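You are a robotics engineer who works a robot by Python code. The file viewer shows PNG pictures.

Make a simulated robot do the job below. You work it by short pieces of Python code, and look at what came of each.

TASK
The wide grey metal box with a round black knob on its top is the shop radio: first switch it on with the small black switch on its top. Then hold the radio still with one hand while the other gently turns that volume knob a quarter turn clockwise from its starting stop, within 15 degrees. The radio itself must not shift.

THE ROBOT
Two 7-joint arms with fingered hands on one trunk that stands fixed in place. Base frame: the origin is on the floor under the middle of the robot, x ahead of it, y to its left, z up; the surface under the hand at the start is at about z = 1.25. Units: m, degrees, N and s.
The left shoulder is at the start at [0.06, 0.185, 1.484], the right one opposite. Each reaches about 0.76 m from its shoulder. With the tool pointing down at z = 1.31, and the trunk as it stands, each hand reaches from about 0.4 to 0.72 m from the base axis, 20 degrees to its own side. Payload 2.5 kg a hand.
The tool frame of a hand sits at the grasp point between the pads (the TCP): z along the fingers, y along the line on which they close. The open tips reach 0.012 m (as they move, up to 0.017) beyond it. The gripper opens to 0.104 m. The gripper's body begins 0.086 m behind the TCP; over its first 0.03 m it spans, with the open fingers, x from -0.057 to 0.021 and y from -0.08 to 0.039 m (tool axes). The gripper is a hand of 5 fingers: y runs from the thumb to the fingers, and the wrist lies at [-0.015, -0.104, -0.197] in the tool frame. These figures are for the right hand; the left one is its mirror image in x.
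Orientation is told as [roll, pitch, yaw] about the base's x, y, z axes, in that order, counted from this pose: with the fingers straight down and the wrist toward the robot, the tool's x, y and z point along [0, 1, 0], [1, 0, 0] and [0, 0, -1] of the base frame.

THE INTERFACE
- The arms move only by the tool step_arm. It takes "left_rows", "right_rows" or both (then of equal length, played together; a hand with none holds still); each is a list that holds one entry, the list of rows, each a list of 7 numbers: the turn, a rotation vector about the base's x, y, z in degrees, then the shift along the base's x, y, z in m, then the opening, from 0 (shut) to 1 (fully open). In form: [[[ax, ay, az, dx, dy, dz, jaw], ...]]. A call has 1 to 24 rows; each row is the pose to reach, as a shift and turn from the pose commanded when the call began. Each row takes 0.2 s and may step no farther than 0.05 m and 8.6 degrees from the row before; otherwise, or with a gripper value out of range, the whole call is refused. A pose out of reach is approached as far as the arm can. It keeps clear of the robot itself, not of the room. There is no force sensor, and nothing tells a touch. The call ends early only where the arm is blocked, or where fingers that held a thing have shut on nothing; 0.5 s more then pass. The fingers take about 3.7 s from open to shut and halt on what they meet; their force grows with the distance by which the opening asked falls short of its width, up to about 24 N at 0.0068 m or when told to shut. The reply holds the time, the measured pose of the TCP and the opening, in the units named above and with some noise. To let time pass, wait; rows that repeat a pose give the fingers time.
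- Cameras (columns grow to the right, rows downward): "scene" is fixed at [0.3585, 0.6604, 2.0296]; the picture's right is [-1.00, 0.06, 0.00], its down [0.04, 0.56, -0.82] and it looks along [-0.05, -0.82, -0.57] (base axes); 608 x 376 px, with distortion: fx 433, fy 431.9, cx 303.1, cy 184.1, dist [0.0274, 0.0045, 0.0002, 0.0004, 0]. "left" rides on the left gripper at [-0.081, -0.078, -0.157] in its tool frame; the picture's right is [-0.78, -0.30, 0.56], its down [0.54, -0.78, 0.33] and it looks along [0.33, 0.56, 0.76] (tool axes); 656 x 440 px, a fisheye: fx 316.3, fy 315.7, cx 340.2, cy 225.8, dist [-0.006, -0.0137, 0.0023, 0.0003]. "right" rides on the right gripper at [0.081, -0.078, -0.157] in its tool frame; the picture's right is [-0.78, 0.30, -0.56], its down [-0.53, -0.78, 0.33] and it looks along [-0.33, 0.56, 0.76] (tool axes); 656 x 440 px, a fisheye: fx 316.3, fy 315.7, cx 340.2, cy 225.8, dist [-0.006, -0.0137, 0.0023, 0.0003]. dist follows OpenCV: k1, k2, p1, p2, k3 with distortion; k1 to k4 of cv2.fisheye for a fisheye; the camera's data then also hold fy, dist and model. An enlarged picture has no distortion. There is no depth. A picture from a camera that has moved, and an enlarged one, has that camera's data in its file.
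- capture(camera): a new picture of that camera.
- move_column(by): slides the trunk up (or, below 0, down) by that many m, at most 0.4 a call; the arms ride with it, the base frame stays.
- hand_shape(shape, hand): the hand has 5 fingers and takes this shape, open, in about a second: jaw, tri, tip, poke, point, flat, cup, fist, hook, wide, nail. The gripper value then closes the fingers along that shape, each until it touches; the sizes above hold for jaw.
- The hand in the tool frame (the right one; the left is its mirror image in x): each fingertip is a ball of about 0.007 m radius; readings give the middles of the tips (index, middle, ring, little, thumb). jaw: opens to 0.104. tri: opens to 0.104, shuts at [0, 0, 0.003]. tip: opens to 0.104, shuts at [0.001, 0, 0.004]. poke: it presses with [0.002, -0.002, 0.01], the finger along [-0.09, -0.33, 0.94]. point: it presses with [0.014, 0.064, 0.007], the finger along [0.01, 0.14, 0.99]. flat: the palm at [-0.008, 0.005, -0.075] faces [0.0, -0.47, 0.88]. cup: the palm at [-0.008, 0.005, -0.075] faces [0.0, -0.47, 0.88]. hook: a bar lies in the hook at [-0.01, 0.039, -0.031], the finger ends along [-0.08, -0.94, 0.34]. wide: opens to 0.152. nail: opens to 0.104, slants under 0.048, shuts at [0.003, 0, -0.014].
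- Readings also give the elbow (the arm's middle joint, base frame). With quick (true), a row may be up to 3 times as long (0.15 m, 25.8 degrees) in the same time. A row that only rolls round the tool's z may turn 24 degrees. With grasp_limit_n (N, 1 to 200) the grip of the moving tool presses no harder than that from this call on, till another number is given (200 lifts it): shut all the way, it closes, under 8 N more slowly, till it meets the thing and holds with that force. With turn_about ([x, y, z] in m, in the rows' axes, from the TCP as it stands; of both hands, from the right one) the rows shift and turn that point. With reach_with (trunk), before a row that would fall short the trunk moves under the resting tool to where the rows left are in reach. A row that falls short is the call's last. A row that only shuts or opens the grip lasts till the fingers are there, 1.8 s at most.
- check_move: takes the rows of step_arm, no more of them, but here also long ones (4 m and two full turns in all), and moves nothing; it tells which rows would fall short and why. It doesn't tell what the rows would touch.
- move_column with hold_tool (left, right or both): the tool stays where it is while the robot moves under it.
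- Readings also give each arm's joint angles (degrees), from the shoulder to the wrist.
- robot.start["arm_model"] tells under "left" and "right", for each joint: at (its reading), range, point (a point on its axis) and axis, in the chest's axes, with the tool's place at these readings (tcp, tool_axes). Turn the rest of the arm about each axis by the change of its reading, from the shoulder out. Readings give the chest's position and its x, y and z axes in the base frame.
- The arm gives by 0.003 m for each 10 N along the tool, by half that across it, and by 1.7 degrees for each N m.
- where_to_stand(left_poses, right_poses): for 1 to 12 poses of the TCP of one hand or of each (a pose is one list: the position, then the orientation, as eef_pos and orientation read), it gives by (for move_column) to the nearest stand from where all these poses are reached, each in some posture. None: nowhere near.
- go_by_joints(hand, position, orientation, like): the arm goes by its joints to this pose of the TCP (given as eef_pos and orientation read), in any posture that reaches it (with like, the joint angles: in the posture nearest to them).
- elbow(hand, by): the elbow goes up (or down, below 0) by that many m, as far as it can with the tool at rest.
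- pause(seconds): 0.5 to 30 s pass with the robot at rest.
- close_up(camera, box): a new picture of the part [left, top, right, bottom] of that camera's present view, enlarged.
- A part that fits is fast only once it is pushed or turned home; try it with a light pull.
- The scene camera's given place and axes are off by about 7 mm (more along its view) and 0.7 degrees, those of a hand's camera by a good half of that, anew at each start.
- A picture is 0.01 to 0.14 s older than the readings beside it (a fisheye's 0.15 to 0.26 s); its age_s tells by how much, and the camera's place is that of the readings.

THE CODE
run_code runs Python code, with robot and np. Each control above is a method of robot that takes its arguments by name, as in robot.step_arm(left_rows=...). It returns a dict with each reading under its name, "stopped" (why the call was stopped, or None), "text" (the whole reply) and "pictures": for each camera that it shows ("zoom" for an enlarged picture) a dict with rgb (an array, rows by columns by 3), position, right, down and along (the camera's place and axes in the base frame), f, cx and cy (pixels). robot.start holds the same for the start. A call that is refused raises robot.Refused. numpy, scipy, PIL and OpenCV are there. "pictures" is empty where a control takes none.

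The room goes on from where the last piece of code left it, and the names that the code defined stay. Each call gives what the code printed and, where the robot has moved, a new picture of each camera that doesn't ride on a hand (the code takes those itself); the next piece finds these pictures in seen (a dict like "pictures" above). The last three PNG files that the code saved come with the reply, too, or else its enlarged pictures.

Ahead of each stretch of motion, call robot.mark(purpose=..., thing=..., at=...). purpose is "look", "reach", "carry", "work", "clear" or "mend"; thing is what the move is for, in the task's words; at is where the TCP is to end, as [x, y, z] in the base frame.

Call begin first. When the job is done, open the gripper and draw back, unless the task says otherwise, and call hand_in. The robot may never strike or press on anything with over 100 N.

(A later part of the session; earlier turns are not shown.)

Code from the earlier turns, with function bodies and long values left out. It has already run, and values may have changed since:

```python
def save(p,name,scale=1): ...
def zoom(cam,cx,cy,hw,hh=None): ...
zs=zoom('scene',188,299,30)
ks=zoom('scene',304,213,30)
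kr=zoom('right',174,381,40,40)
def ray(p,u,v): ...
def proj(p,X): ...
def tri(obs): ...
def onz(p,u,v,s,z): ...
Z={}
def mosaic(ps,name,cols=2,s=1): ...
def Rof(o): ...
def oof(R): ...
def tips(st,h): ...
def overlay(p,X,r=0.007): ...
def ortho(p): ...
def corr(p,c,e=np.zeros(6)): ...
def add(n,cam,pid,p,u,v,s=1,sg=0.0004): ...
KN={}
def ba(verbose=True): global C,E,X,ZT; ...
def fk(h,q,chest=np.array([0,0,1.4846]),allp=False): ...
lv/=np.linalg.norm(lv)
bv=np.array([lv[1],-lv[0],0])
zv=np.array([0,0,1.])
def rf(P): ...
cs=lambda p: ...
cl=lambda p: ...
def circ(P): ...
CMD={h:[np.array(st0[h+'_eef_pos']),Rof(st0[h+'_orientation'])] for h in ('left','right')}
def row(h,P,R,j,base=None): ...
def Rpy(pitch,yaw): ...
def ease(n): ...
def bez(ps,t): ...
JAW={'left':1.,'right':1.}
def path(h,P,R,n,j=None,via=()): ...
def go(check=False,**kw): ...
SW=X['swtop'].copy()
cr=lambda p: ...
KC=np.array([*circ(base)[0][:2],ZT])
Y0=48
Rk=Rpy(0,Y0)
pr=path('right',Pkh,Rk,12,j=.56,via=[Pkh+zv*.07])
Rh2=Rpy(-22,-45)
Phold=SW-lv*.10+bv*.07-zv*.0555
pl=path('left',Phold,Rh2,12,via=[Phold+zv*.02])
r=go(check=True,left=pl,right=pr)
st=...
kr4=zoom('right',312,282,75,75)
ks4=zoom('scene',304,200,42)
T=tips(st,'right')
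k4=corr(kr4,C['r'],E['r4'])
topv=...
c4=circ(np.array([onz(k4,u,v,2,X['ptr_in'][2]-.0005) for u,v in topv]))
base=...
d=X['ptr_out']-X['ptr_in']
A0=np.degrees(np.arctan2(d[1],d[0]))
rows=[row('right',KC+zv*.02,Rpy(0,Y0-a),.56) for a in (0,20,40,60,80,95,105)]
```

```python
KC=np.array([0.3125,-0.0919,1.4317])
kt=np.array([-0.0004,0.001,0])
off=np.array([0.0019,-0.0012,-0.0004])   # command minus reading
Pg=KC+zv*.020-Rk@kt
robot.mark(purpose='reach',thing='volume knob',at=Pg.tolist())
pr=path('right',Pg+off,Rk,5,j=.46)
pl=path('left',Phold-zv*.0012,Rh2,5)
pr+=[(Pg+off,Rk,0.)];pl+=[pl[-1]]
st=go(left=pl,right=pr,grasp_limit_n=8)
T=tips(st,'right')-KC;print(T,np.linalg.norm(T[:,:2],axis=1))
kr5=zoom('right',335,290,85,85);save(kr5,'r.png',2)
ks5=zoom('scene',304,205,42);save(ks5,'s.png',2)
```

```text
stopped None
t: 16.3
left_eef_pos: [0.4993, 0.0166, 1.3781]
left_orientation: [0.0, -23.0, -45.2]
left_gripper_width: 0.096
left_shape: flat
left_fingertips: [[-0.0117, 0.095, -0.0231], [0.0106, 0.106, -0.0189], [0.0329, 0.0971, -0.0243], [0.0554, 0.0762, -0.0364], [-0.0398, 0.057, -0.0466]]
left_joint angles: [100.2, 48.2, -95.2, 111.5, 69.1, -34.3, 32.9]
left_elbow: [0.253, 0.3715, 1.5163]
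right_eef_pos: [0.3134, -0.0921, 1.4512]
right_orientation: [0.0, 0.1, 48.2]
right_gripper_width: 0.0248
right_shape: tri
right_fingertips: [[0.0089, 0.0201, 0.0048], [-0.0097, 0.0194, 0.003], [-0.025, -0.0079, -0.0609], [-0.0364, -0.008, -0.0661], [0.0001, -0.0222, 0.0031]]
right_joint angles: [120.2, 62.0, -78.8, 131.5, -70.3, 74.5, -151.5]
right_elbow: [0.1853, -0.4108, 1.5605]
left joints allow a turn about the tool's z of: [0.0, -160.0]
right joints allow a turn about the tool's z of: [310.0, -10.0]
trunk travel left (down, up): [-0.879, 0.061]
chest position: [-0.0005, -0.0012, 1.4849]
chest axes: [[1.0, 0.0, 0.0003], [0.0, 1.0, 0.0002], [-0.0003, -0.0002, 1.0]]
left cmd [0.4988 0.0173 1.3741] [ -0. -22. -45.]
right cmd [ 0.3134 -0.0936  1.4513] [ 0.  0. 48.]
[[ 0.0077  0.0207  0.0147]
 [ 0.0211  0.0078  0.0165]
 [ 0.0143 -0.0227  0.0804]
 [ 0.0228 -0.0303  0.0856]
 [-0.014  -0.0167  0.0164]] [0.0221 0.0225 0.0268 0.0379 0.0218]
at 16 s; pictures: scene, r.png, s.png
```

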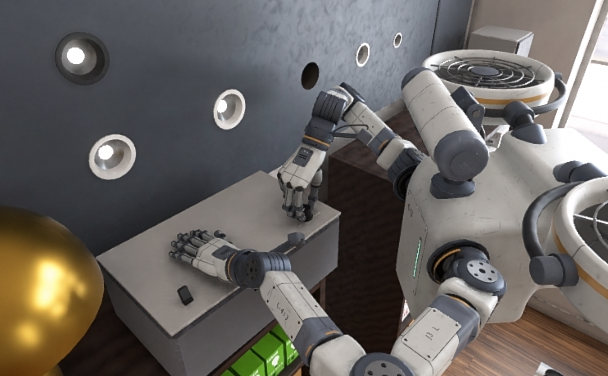

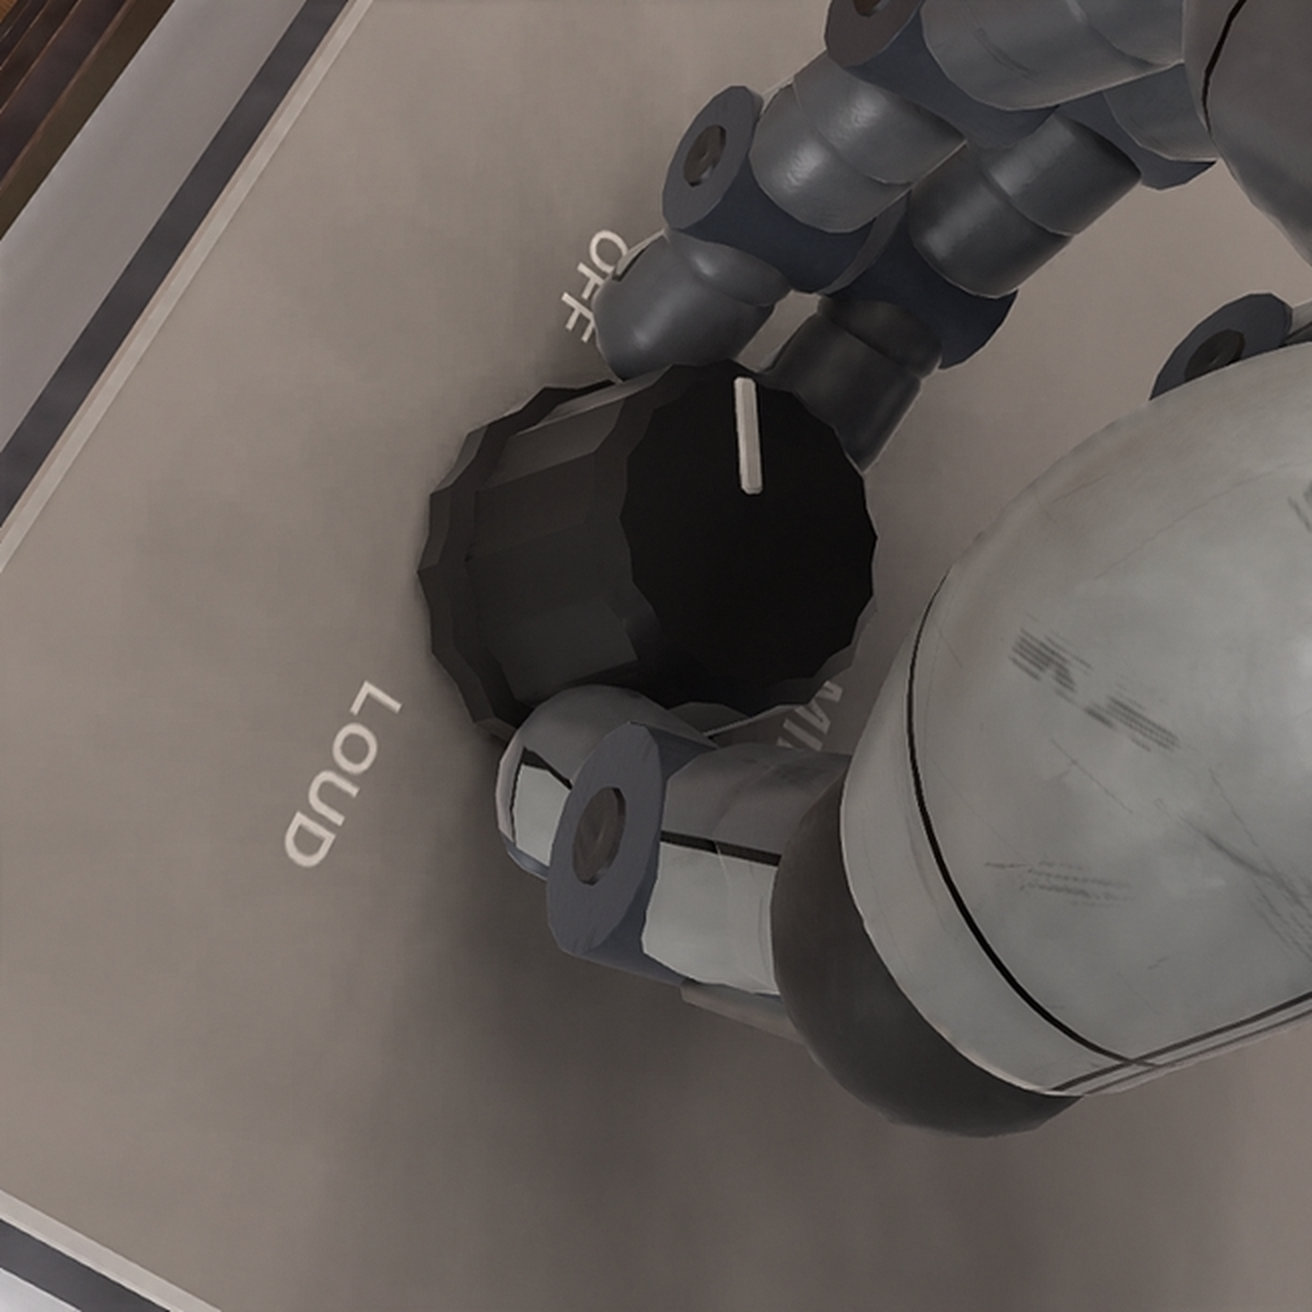

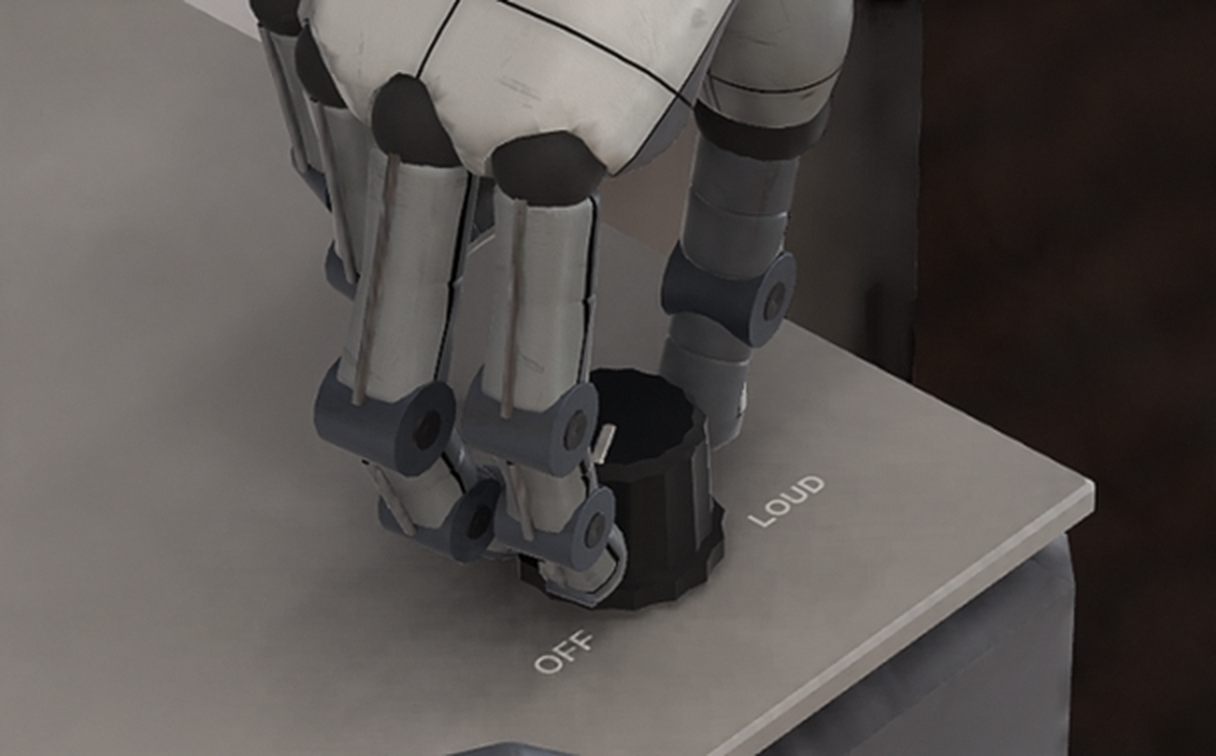

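```python
off2=np.array([0.0010,-0.0012,-0.0004])
robot.mark(purpose='work',thing='volume knob',at=(KC+zv*.02).tolist())
pr=[]
for t in ease(20):
    R=Rpy(0,Y0-91*t);pr.append((KC+zv*.02-R@kt+off+(off2-off)*min(1,3*t),R,0.))
st=go(right=pr)
T=tips(st,'right')-KC;print(T,np.linalg.norm(T[:,:2],axis=1))
print(np.array([rf(t) for t in tips(st,'left')]))
kr6=zoom('right',335,290,85,85);save(kr6,'r.png',2)
ks6=zoom('scene',304,205,42);save(ks6,'s.png',2)
save(robot.capture(camera='left')['pictures']['left'],'l.png',1.5)
```

```text
stopped None
t: 20.8
left_eef_pos: [0.4992, 0.0168, 1.378]
left_orientation: [0.1, -23.1, -45.3]
left_gripper_width: 0.0
left_shape: flat
left_fingertips: [[-0.0111, 0.0958, -0.0253], [0.0106, 0.106, -0.0189], [0.0332, 0.0983, -0.0239], [0.0554, 0.0762, -0.0364], [-0.0398, 0.057, -0.0466]]
left_joint angles: [100.1, 48.3, -95.2, 111.7, 68.9, -34.2, 33.0]
left_elbow: [0.2511, 0.375, 1.5157]
right_eef_pos: [0.3124, -0.0912, 1.4516]
right_orientation: [0.1, 0.1, -43.0]
right_gripper_width: 0.0258
right_shape: tri
right_fingertips: [[0.0089, 0.0201, 0.0048], [-0.0097, 0.0194, 0.003], [-0.0258, -0.0047, -0.0665], [-0.0366, -0.0052, -0.071], [0.0014, -0.0216, 0.0027]]
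right_joint angles: [144.5, 26.7, -99.2, 125.2, -67.5, 103.5, -48.5]
right_elbow: [0.2069, -0.2881, 1.6882]
right joints allow a turn about the tool's z of: [220.0, -100.0]
trunk travel left (down, up): [-0.879, 0.061]
chest position: [-0.0005, -0.0014, 1.4847]
chest axes: [[1.0, 0.0, 0.0003], [0.0, 1.0, 0.0004], [-0.0003, -0.0004, 1.0]]
right cmd [ 0.313  -0.0921  1.4513] [  0.   0. -43.]
[[ 0.0207 -0.0065  0.0151]
 [ 0.0075 -0.0196  0.0168]
 [-0.0211 -0.0151  0.0864]
 [-0.0289 -0.0227  0.0908]
 [-0.0149  0.0165  0.0172]] [0.0217 0.021  0.026  0.0367 0.0222]
[[-0.1092  0.1497  0.0068]
 [-0.0872  0.161   0.005 ]
 [-0.0649  0.1514  0.0066]
 [-0.0433  0.1257  0.0094]
 [-0.139   0.1063  0.0111]]
at 21 s; pictures: scene, r.png, s.png, l.png
```

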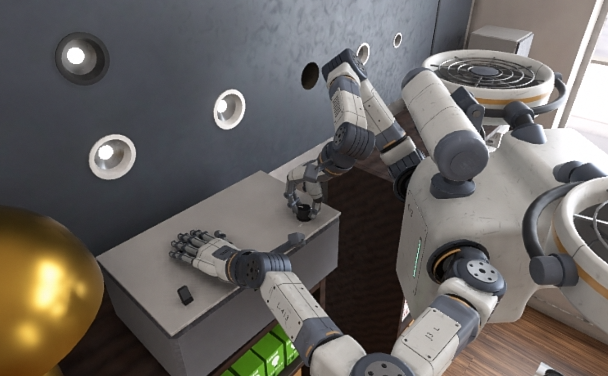

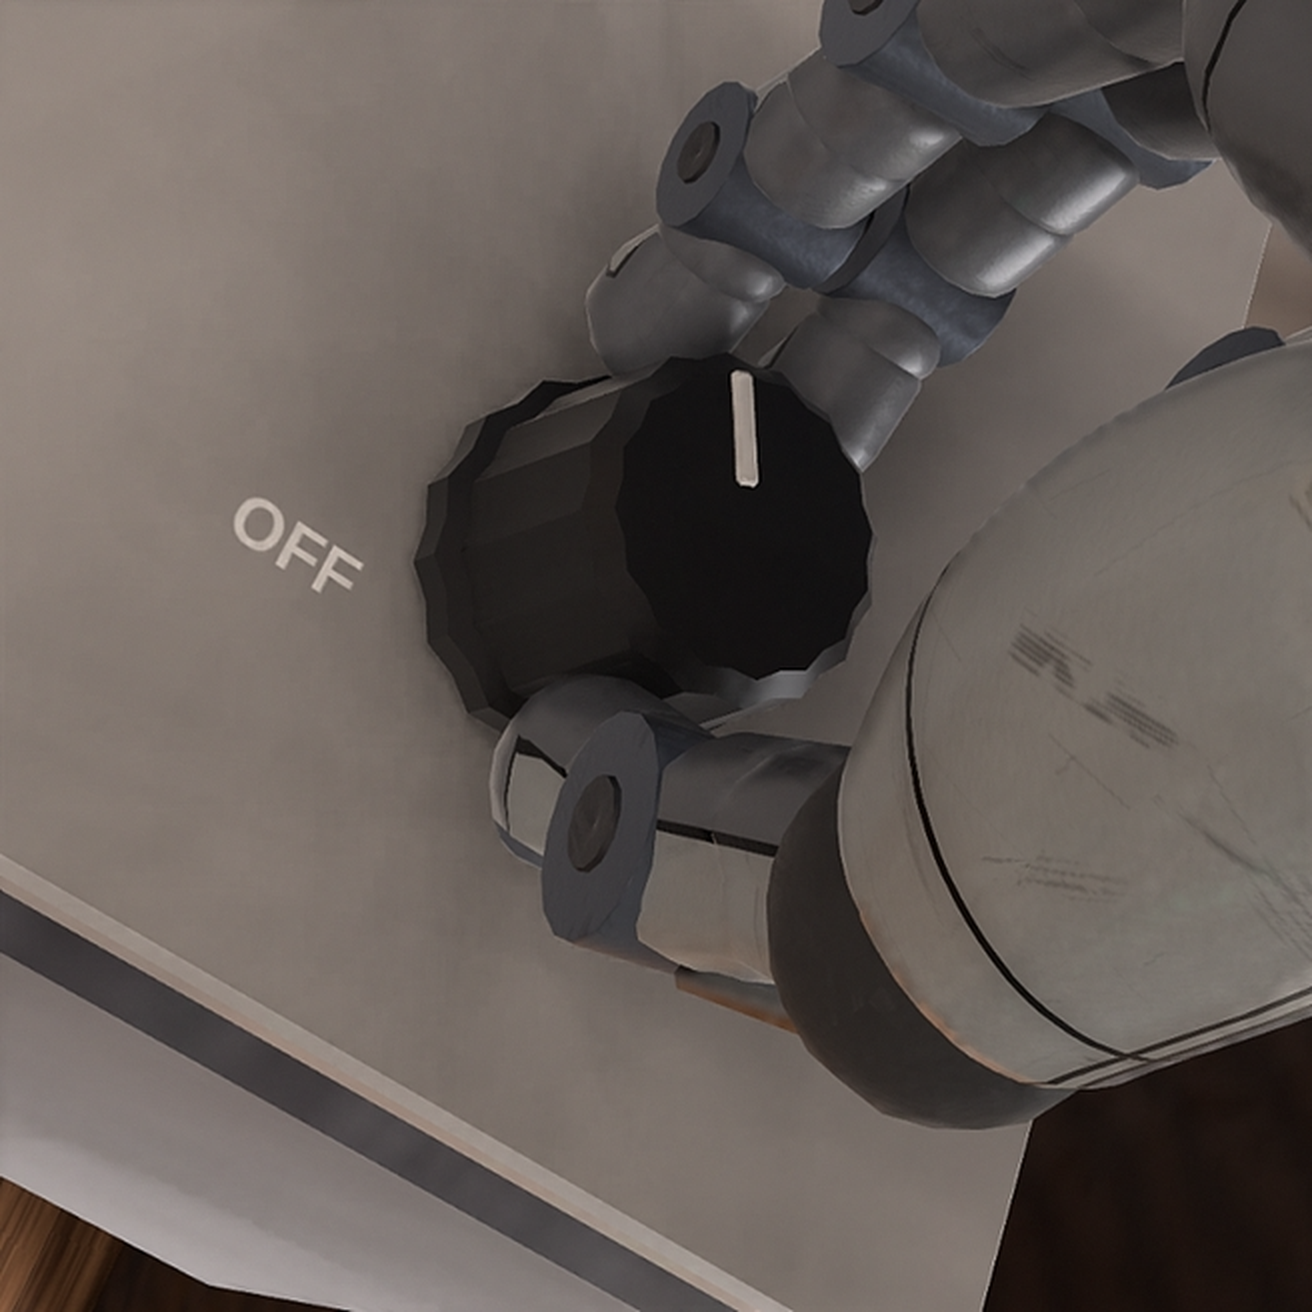

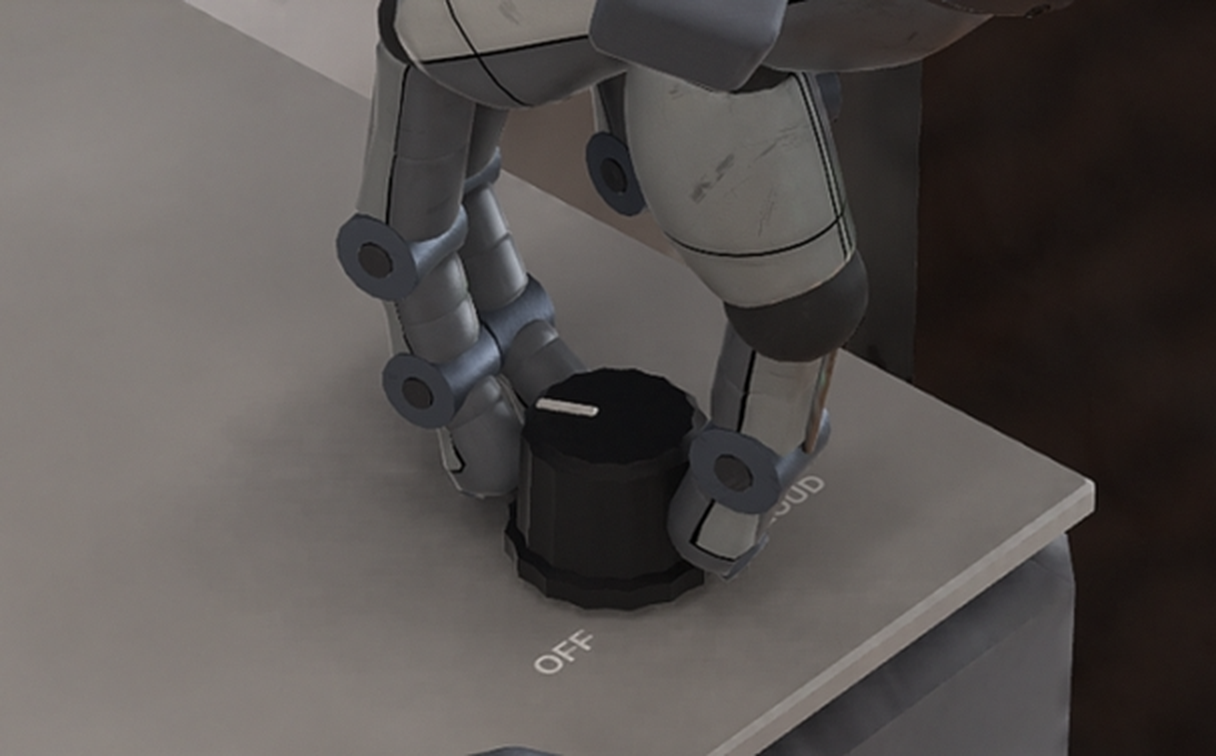

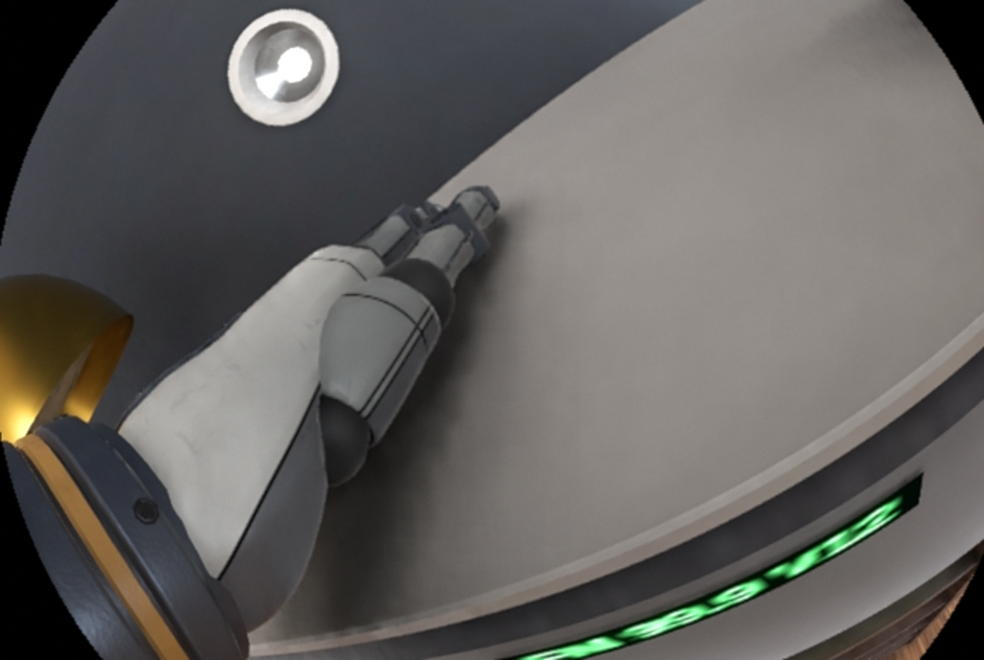

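```python
k6=corr(kr6,C['r']);d=onz(k6,741,372,2,1.459)-onz(k6,748,485,2,1.459);ang=A0-np.degrees(np.arctan2(d[1],d[0]));print('turned',ang)
assert abs(ang-90)<6
Pr,Rr=CMD['right'];Pl,Rl=CMD['left']
Pre=Pr+zv*.11+np.array([0,-.02,0]);Ple=Pl+zv*.125-bv*.05
robot.mark(purpose='clear',thing='volume knob and radio',at=Pre.tolist())
JAW['right']=.5
pr=[(Pr,Rr,.5)]+path('right',Pre,Rpy(-8,-35),8,j=1.,via=[Pr+zv*.07])
pl=[(Pl,Rl,1.)]*2+path('left',Ple,Rl,7,via=[Pl+zv*.08])
r=go(check=True,left=pl,right=pr)
if 'every row is in reach' in r['text']:
    st=go(left=pl,right=pr)
    ke=zoom('scene',304,213,30);se=zoom('scene',188,299,30)
    Ze={'sFL':zoom('scene',172,336,24),'sBL':zoom('scene',100,258,24),'sFR1':zoom('scene',338,214,24),'sBR':zoom('scene',262,173,24)}
    mosaic([ks,ke,zs,se],'s.png')
    mosaic([x for k in Ze for x in (Z[k],Ze[k])],'l.png')
    save(robot.capture(camera='right')['pictures']['right'],'r.png',2)
```

```text
turned 91.3614802638435
every row is in reach
left fingertips at the last pose, as now bent (base frame): [[0.512, -0.011, 1.558], [0.537, -0.003, 1.556], [0.546, 0.019, 1.558], [0.544, 0.052, 1.56], [0.461, 0.0, 1.564]]
right fingertips at the last pose, as now bent (base frame): [[0.334, -0.115, 1.56], [0.323, -0.13, 1.56], [0.287, -0.124, 1.626], [0.279, -0.133, 1.631], [0.296, -0.099, 1.555]]
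stopped None
t: 23.8
left_eef_pos: [0.4642, 0.0517, 1.4995]
left_orientation: [-0.2, -21.9, -45.2]
left_gripper_width: 0.0
left_shape: flat
left_fingertips: [[-0.0111, 0.0958, -0.0253], [0.0104, 0.1058, -0.0203], [0.0329, 0.0974, -0.0242], [0.0554, 0.0762, -0.0364], [-0.0398, 0.057, -0.0466]]
left_joint angles: [114.2, 53.5, -84.7, 110.4, 95.3, -51.0, 19.8]
left_elbow: [0.2207, 0.391, 1.5561]
right_eef_pos: [0.3114, -0.1114, 1.5597]
right_orientation: [-0.2, -8.0, -35.1]
right_gripper_width: 0.1026
right_shape: tri
right_fingertips: [[0.0091, 0.057, 0.0032], [-0.0094, 0.0586, 0.0043], [-0.0249, -0.0066, -0.0552], [-0.0358, -0.0074, -0.0626], [0.0002, -0.0601, 0.0011]]
right_joint angles: [154.0, 30.5, -92.1, 114.3, -69.1, 114.8, -70.7]
right_elbow: [0.1637, -0.3062, 1.7033]
left joints allow a turn about the tool's z of: [120.0, -190.0]
right joints allow a turn about the tool's z of: [50.0, -100.0]
trunk travel left (down, up): [-0.879, 0.061]
chest position: [-0.0004, -0.0009, 1.4844]
chest axes: [[1.0, 0.0, 0.0001], [0.0, 1.0, 0.0], [-0.0001, 0.0, 1.0]]
left cmd [0.4644 0.0536 1.4991] [ -0. -22. -45.]
right cmd [ 0.313  -0.1121  1.5613] [ -0.  -8. -35.]
at 24 s; pictures: scene, s.png, l.png, r.png
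```

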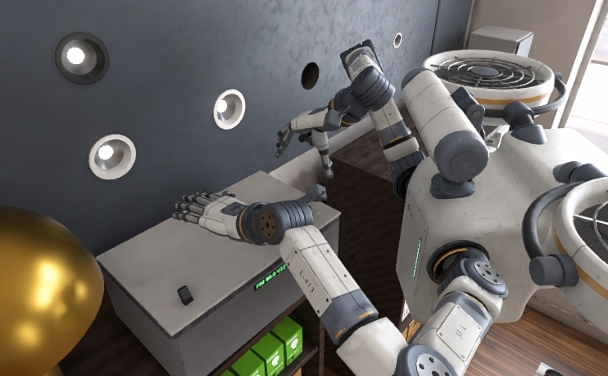

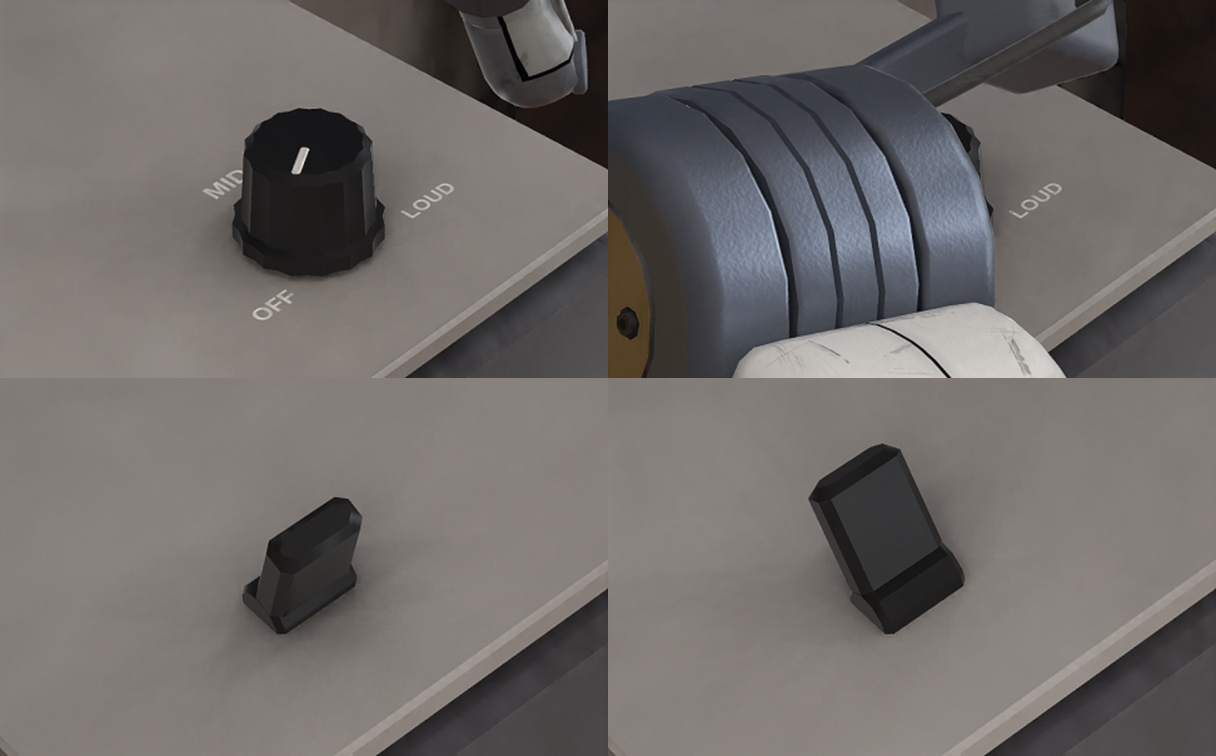

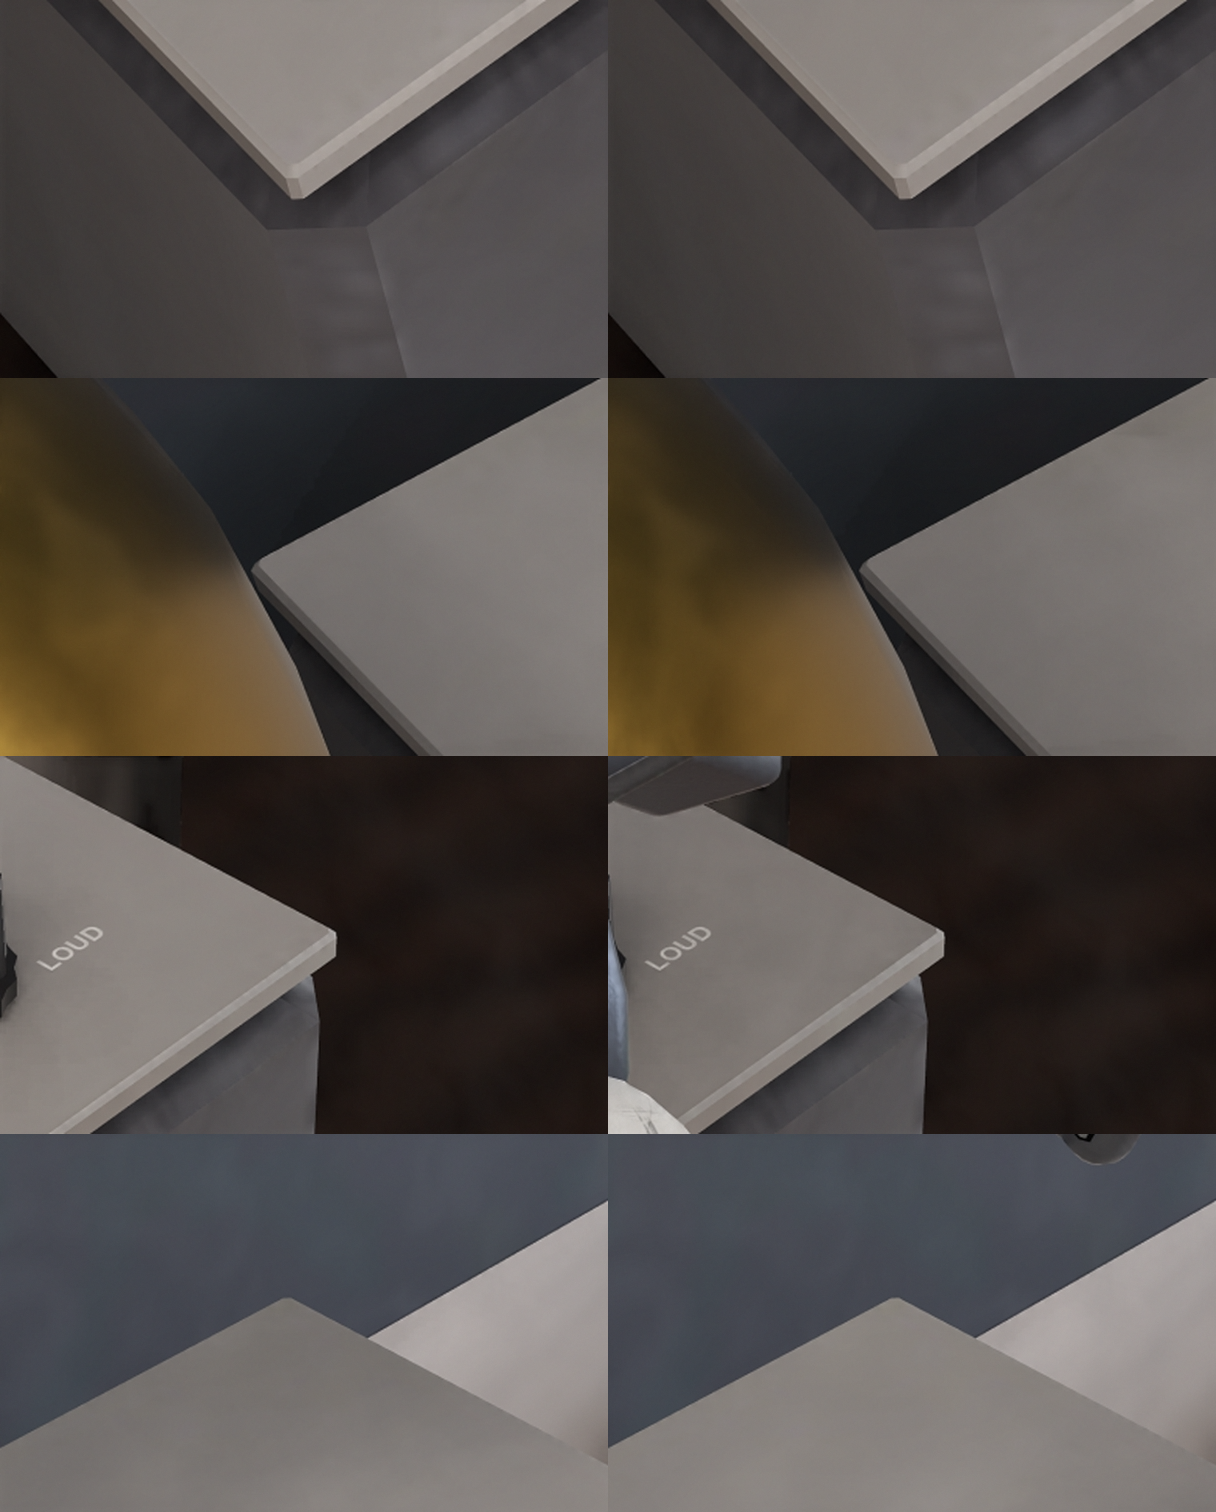

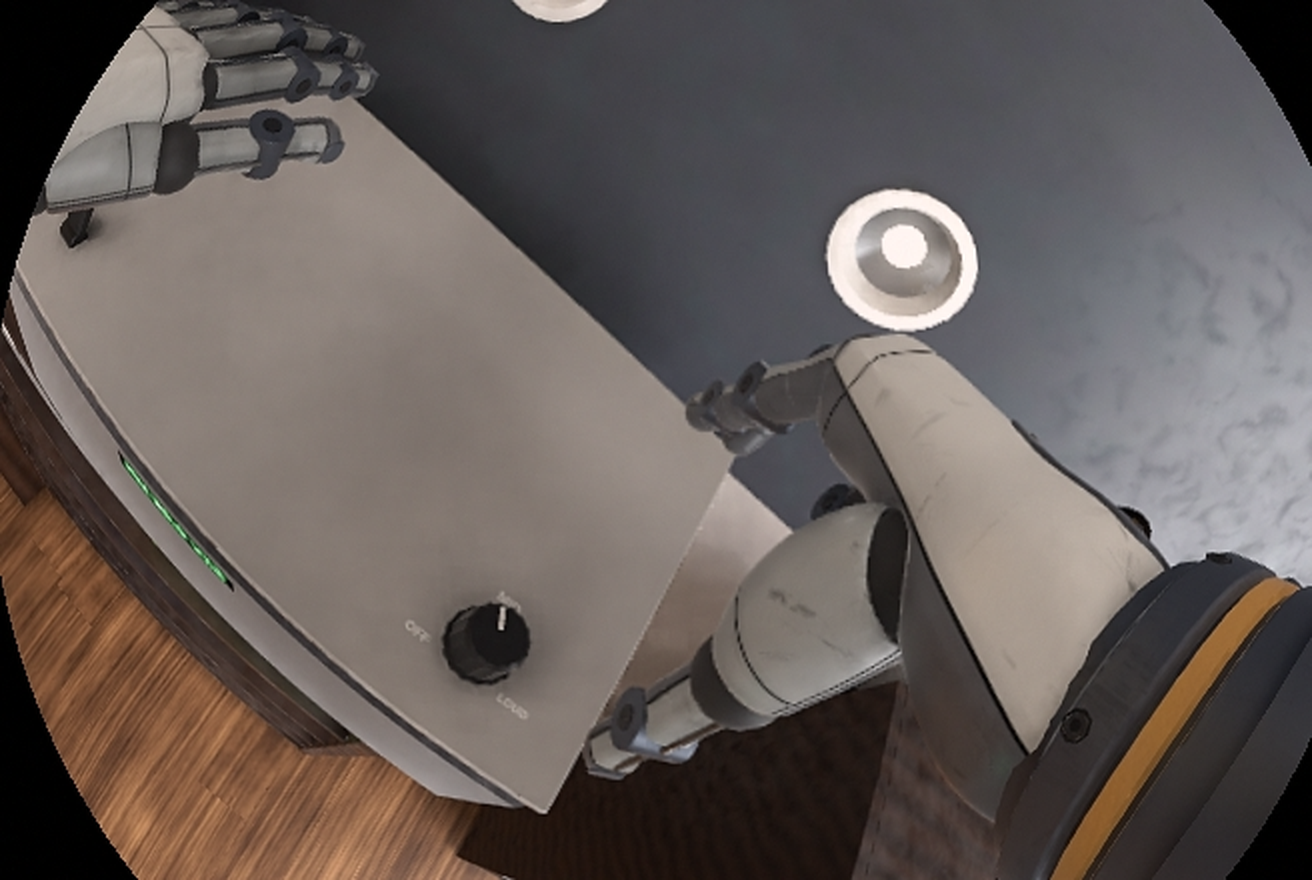

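```python
k7=zoom('right',245,320,40,40);k7c=corr(k7,C['r'])
g=np.arange(-.013,.013,.0001);xx,yy=np.meshgrid(g,g);m=np.hypot(xx,yy)<.0125
c=onz(corr(robot.capture(camera='right')['pictures']['right'],C['r']),499,635,2,1.459)
P=np.c_[xx[m]+c[0],yy[m]+c[1],np.full(m.sum(),1.459)];uv=np.round(proj(k7c,P)).astype(int)
w=k7['rgb'][uv[:,1],uv[:,0]].mean(1)>150;Q=P[w,:2];v=np.linalg.svd(Q-Q.mean(0),full_matrices=False)[2][0];v*=np.sign(v@(Q.mean(0)-c[:2]))
print('turned',A0-np.degrees(np.arctan2(v[1],v[0])))
mosaic([k7,zoom('scene',272,276,30)],'s.png')
```

```text
turned 92.22130289153093
at 24 s; pictures: s.png
```

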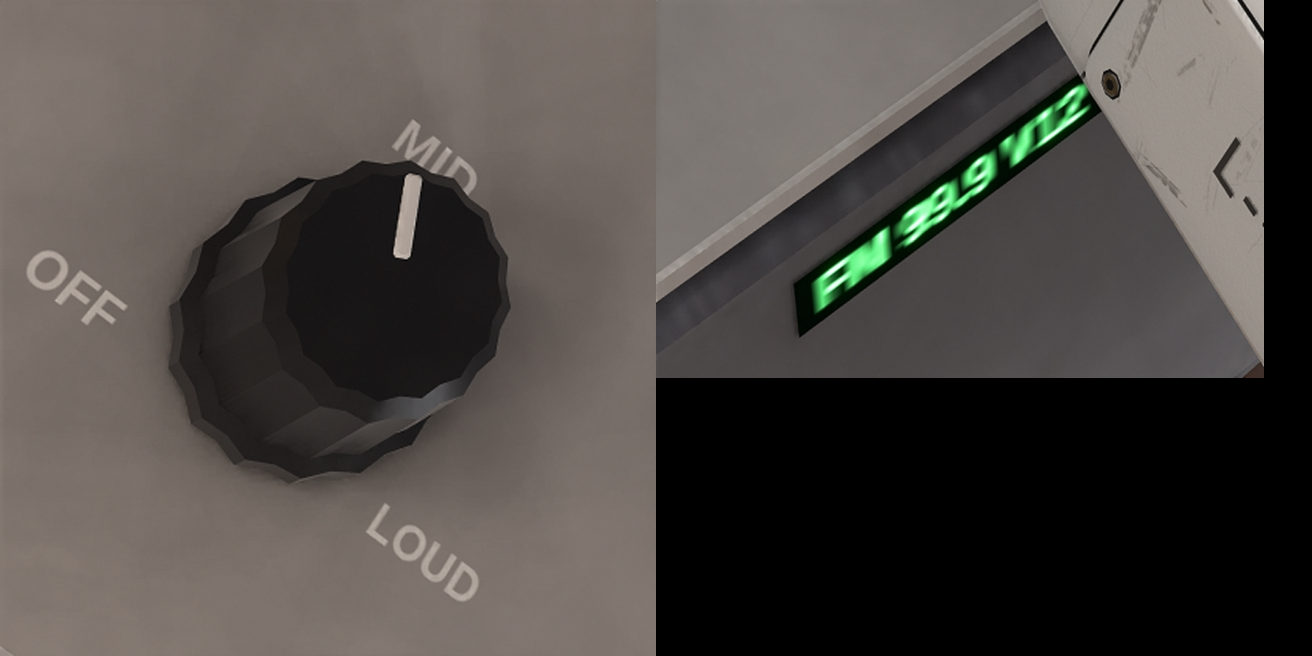

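Request:
hand_in()

```text
Handed in.
```

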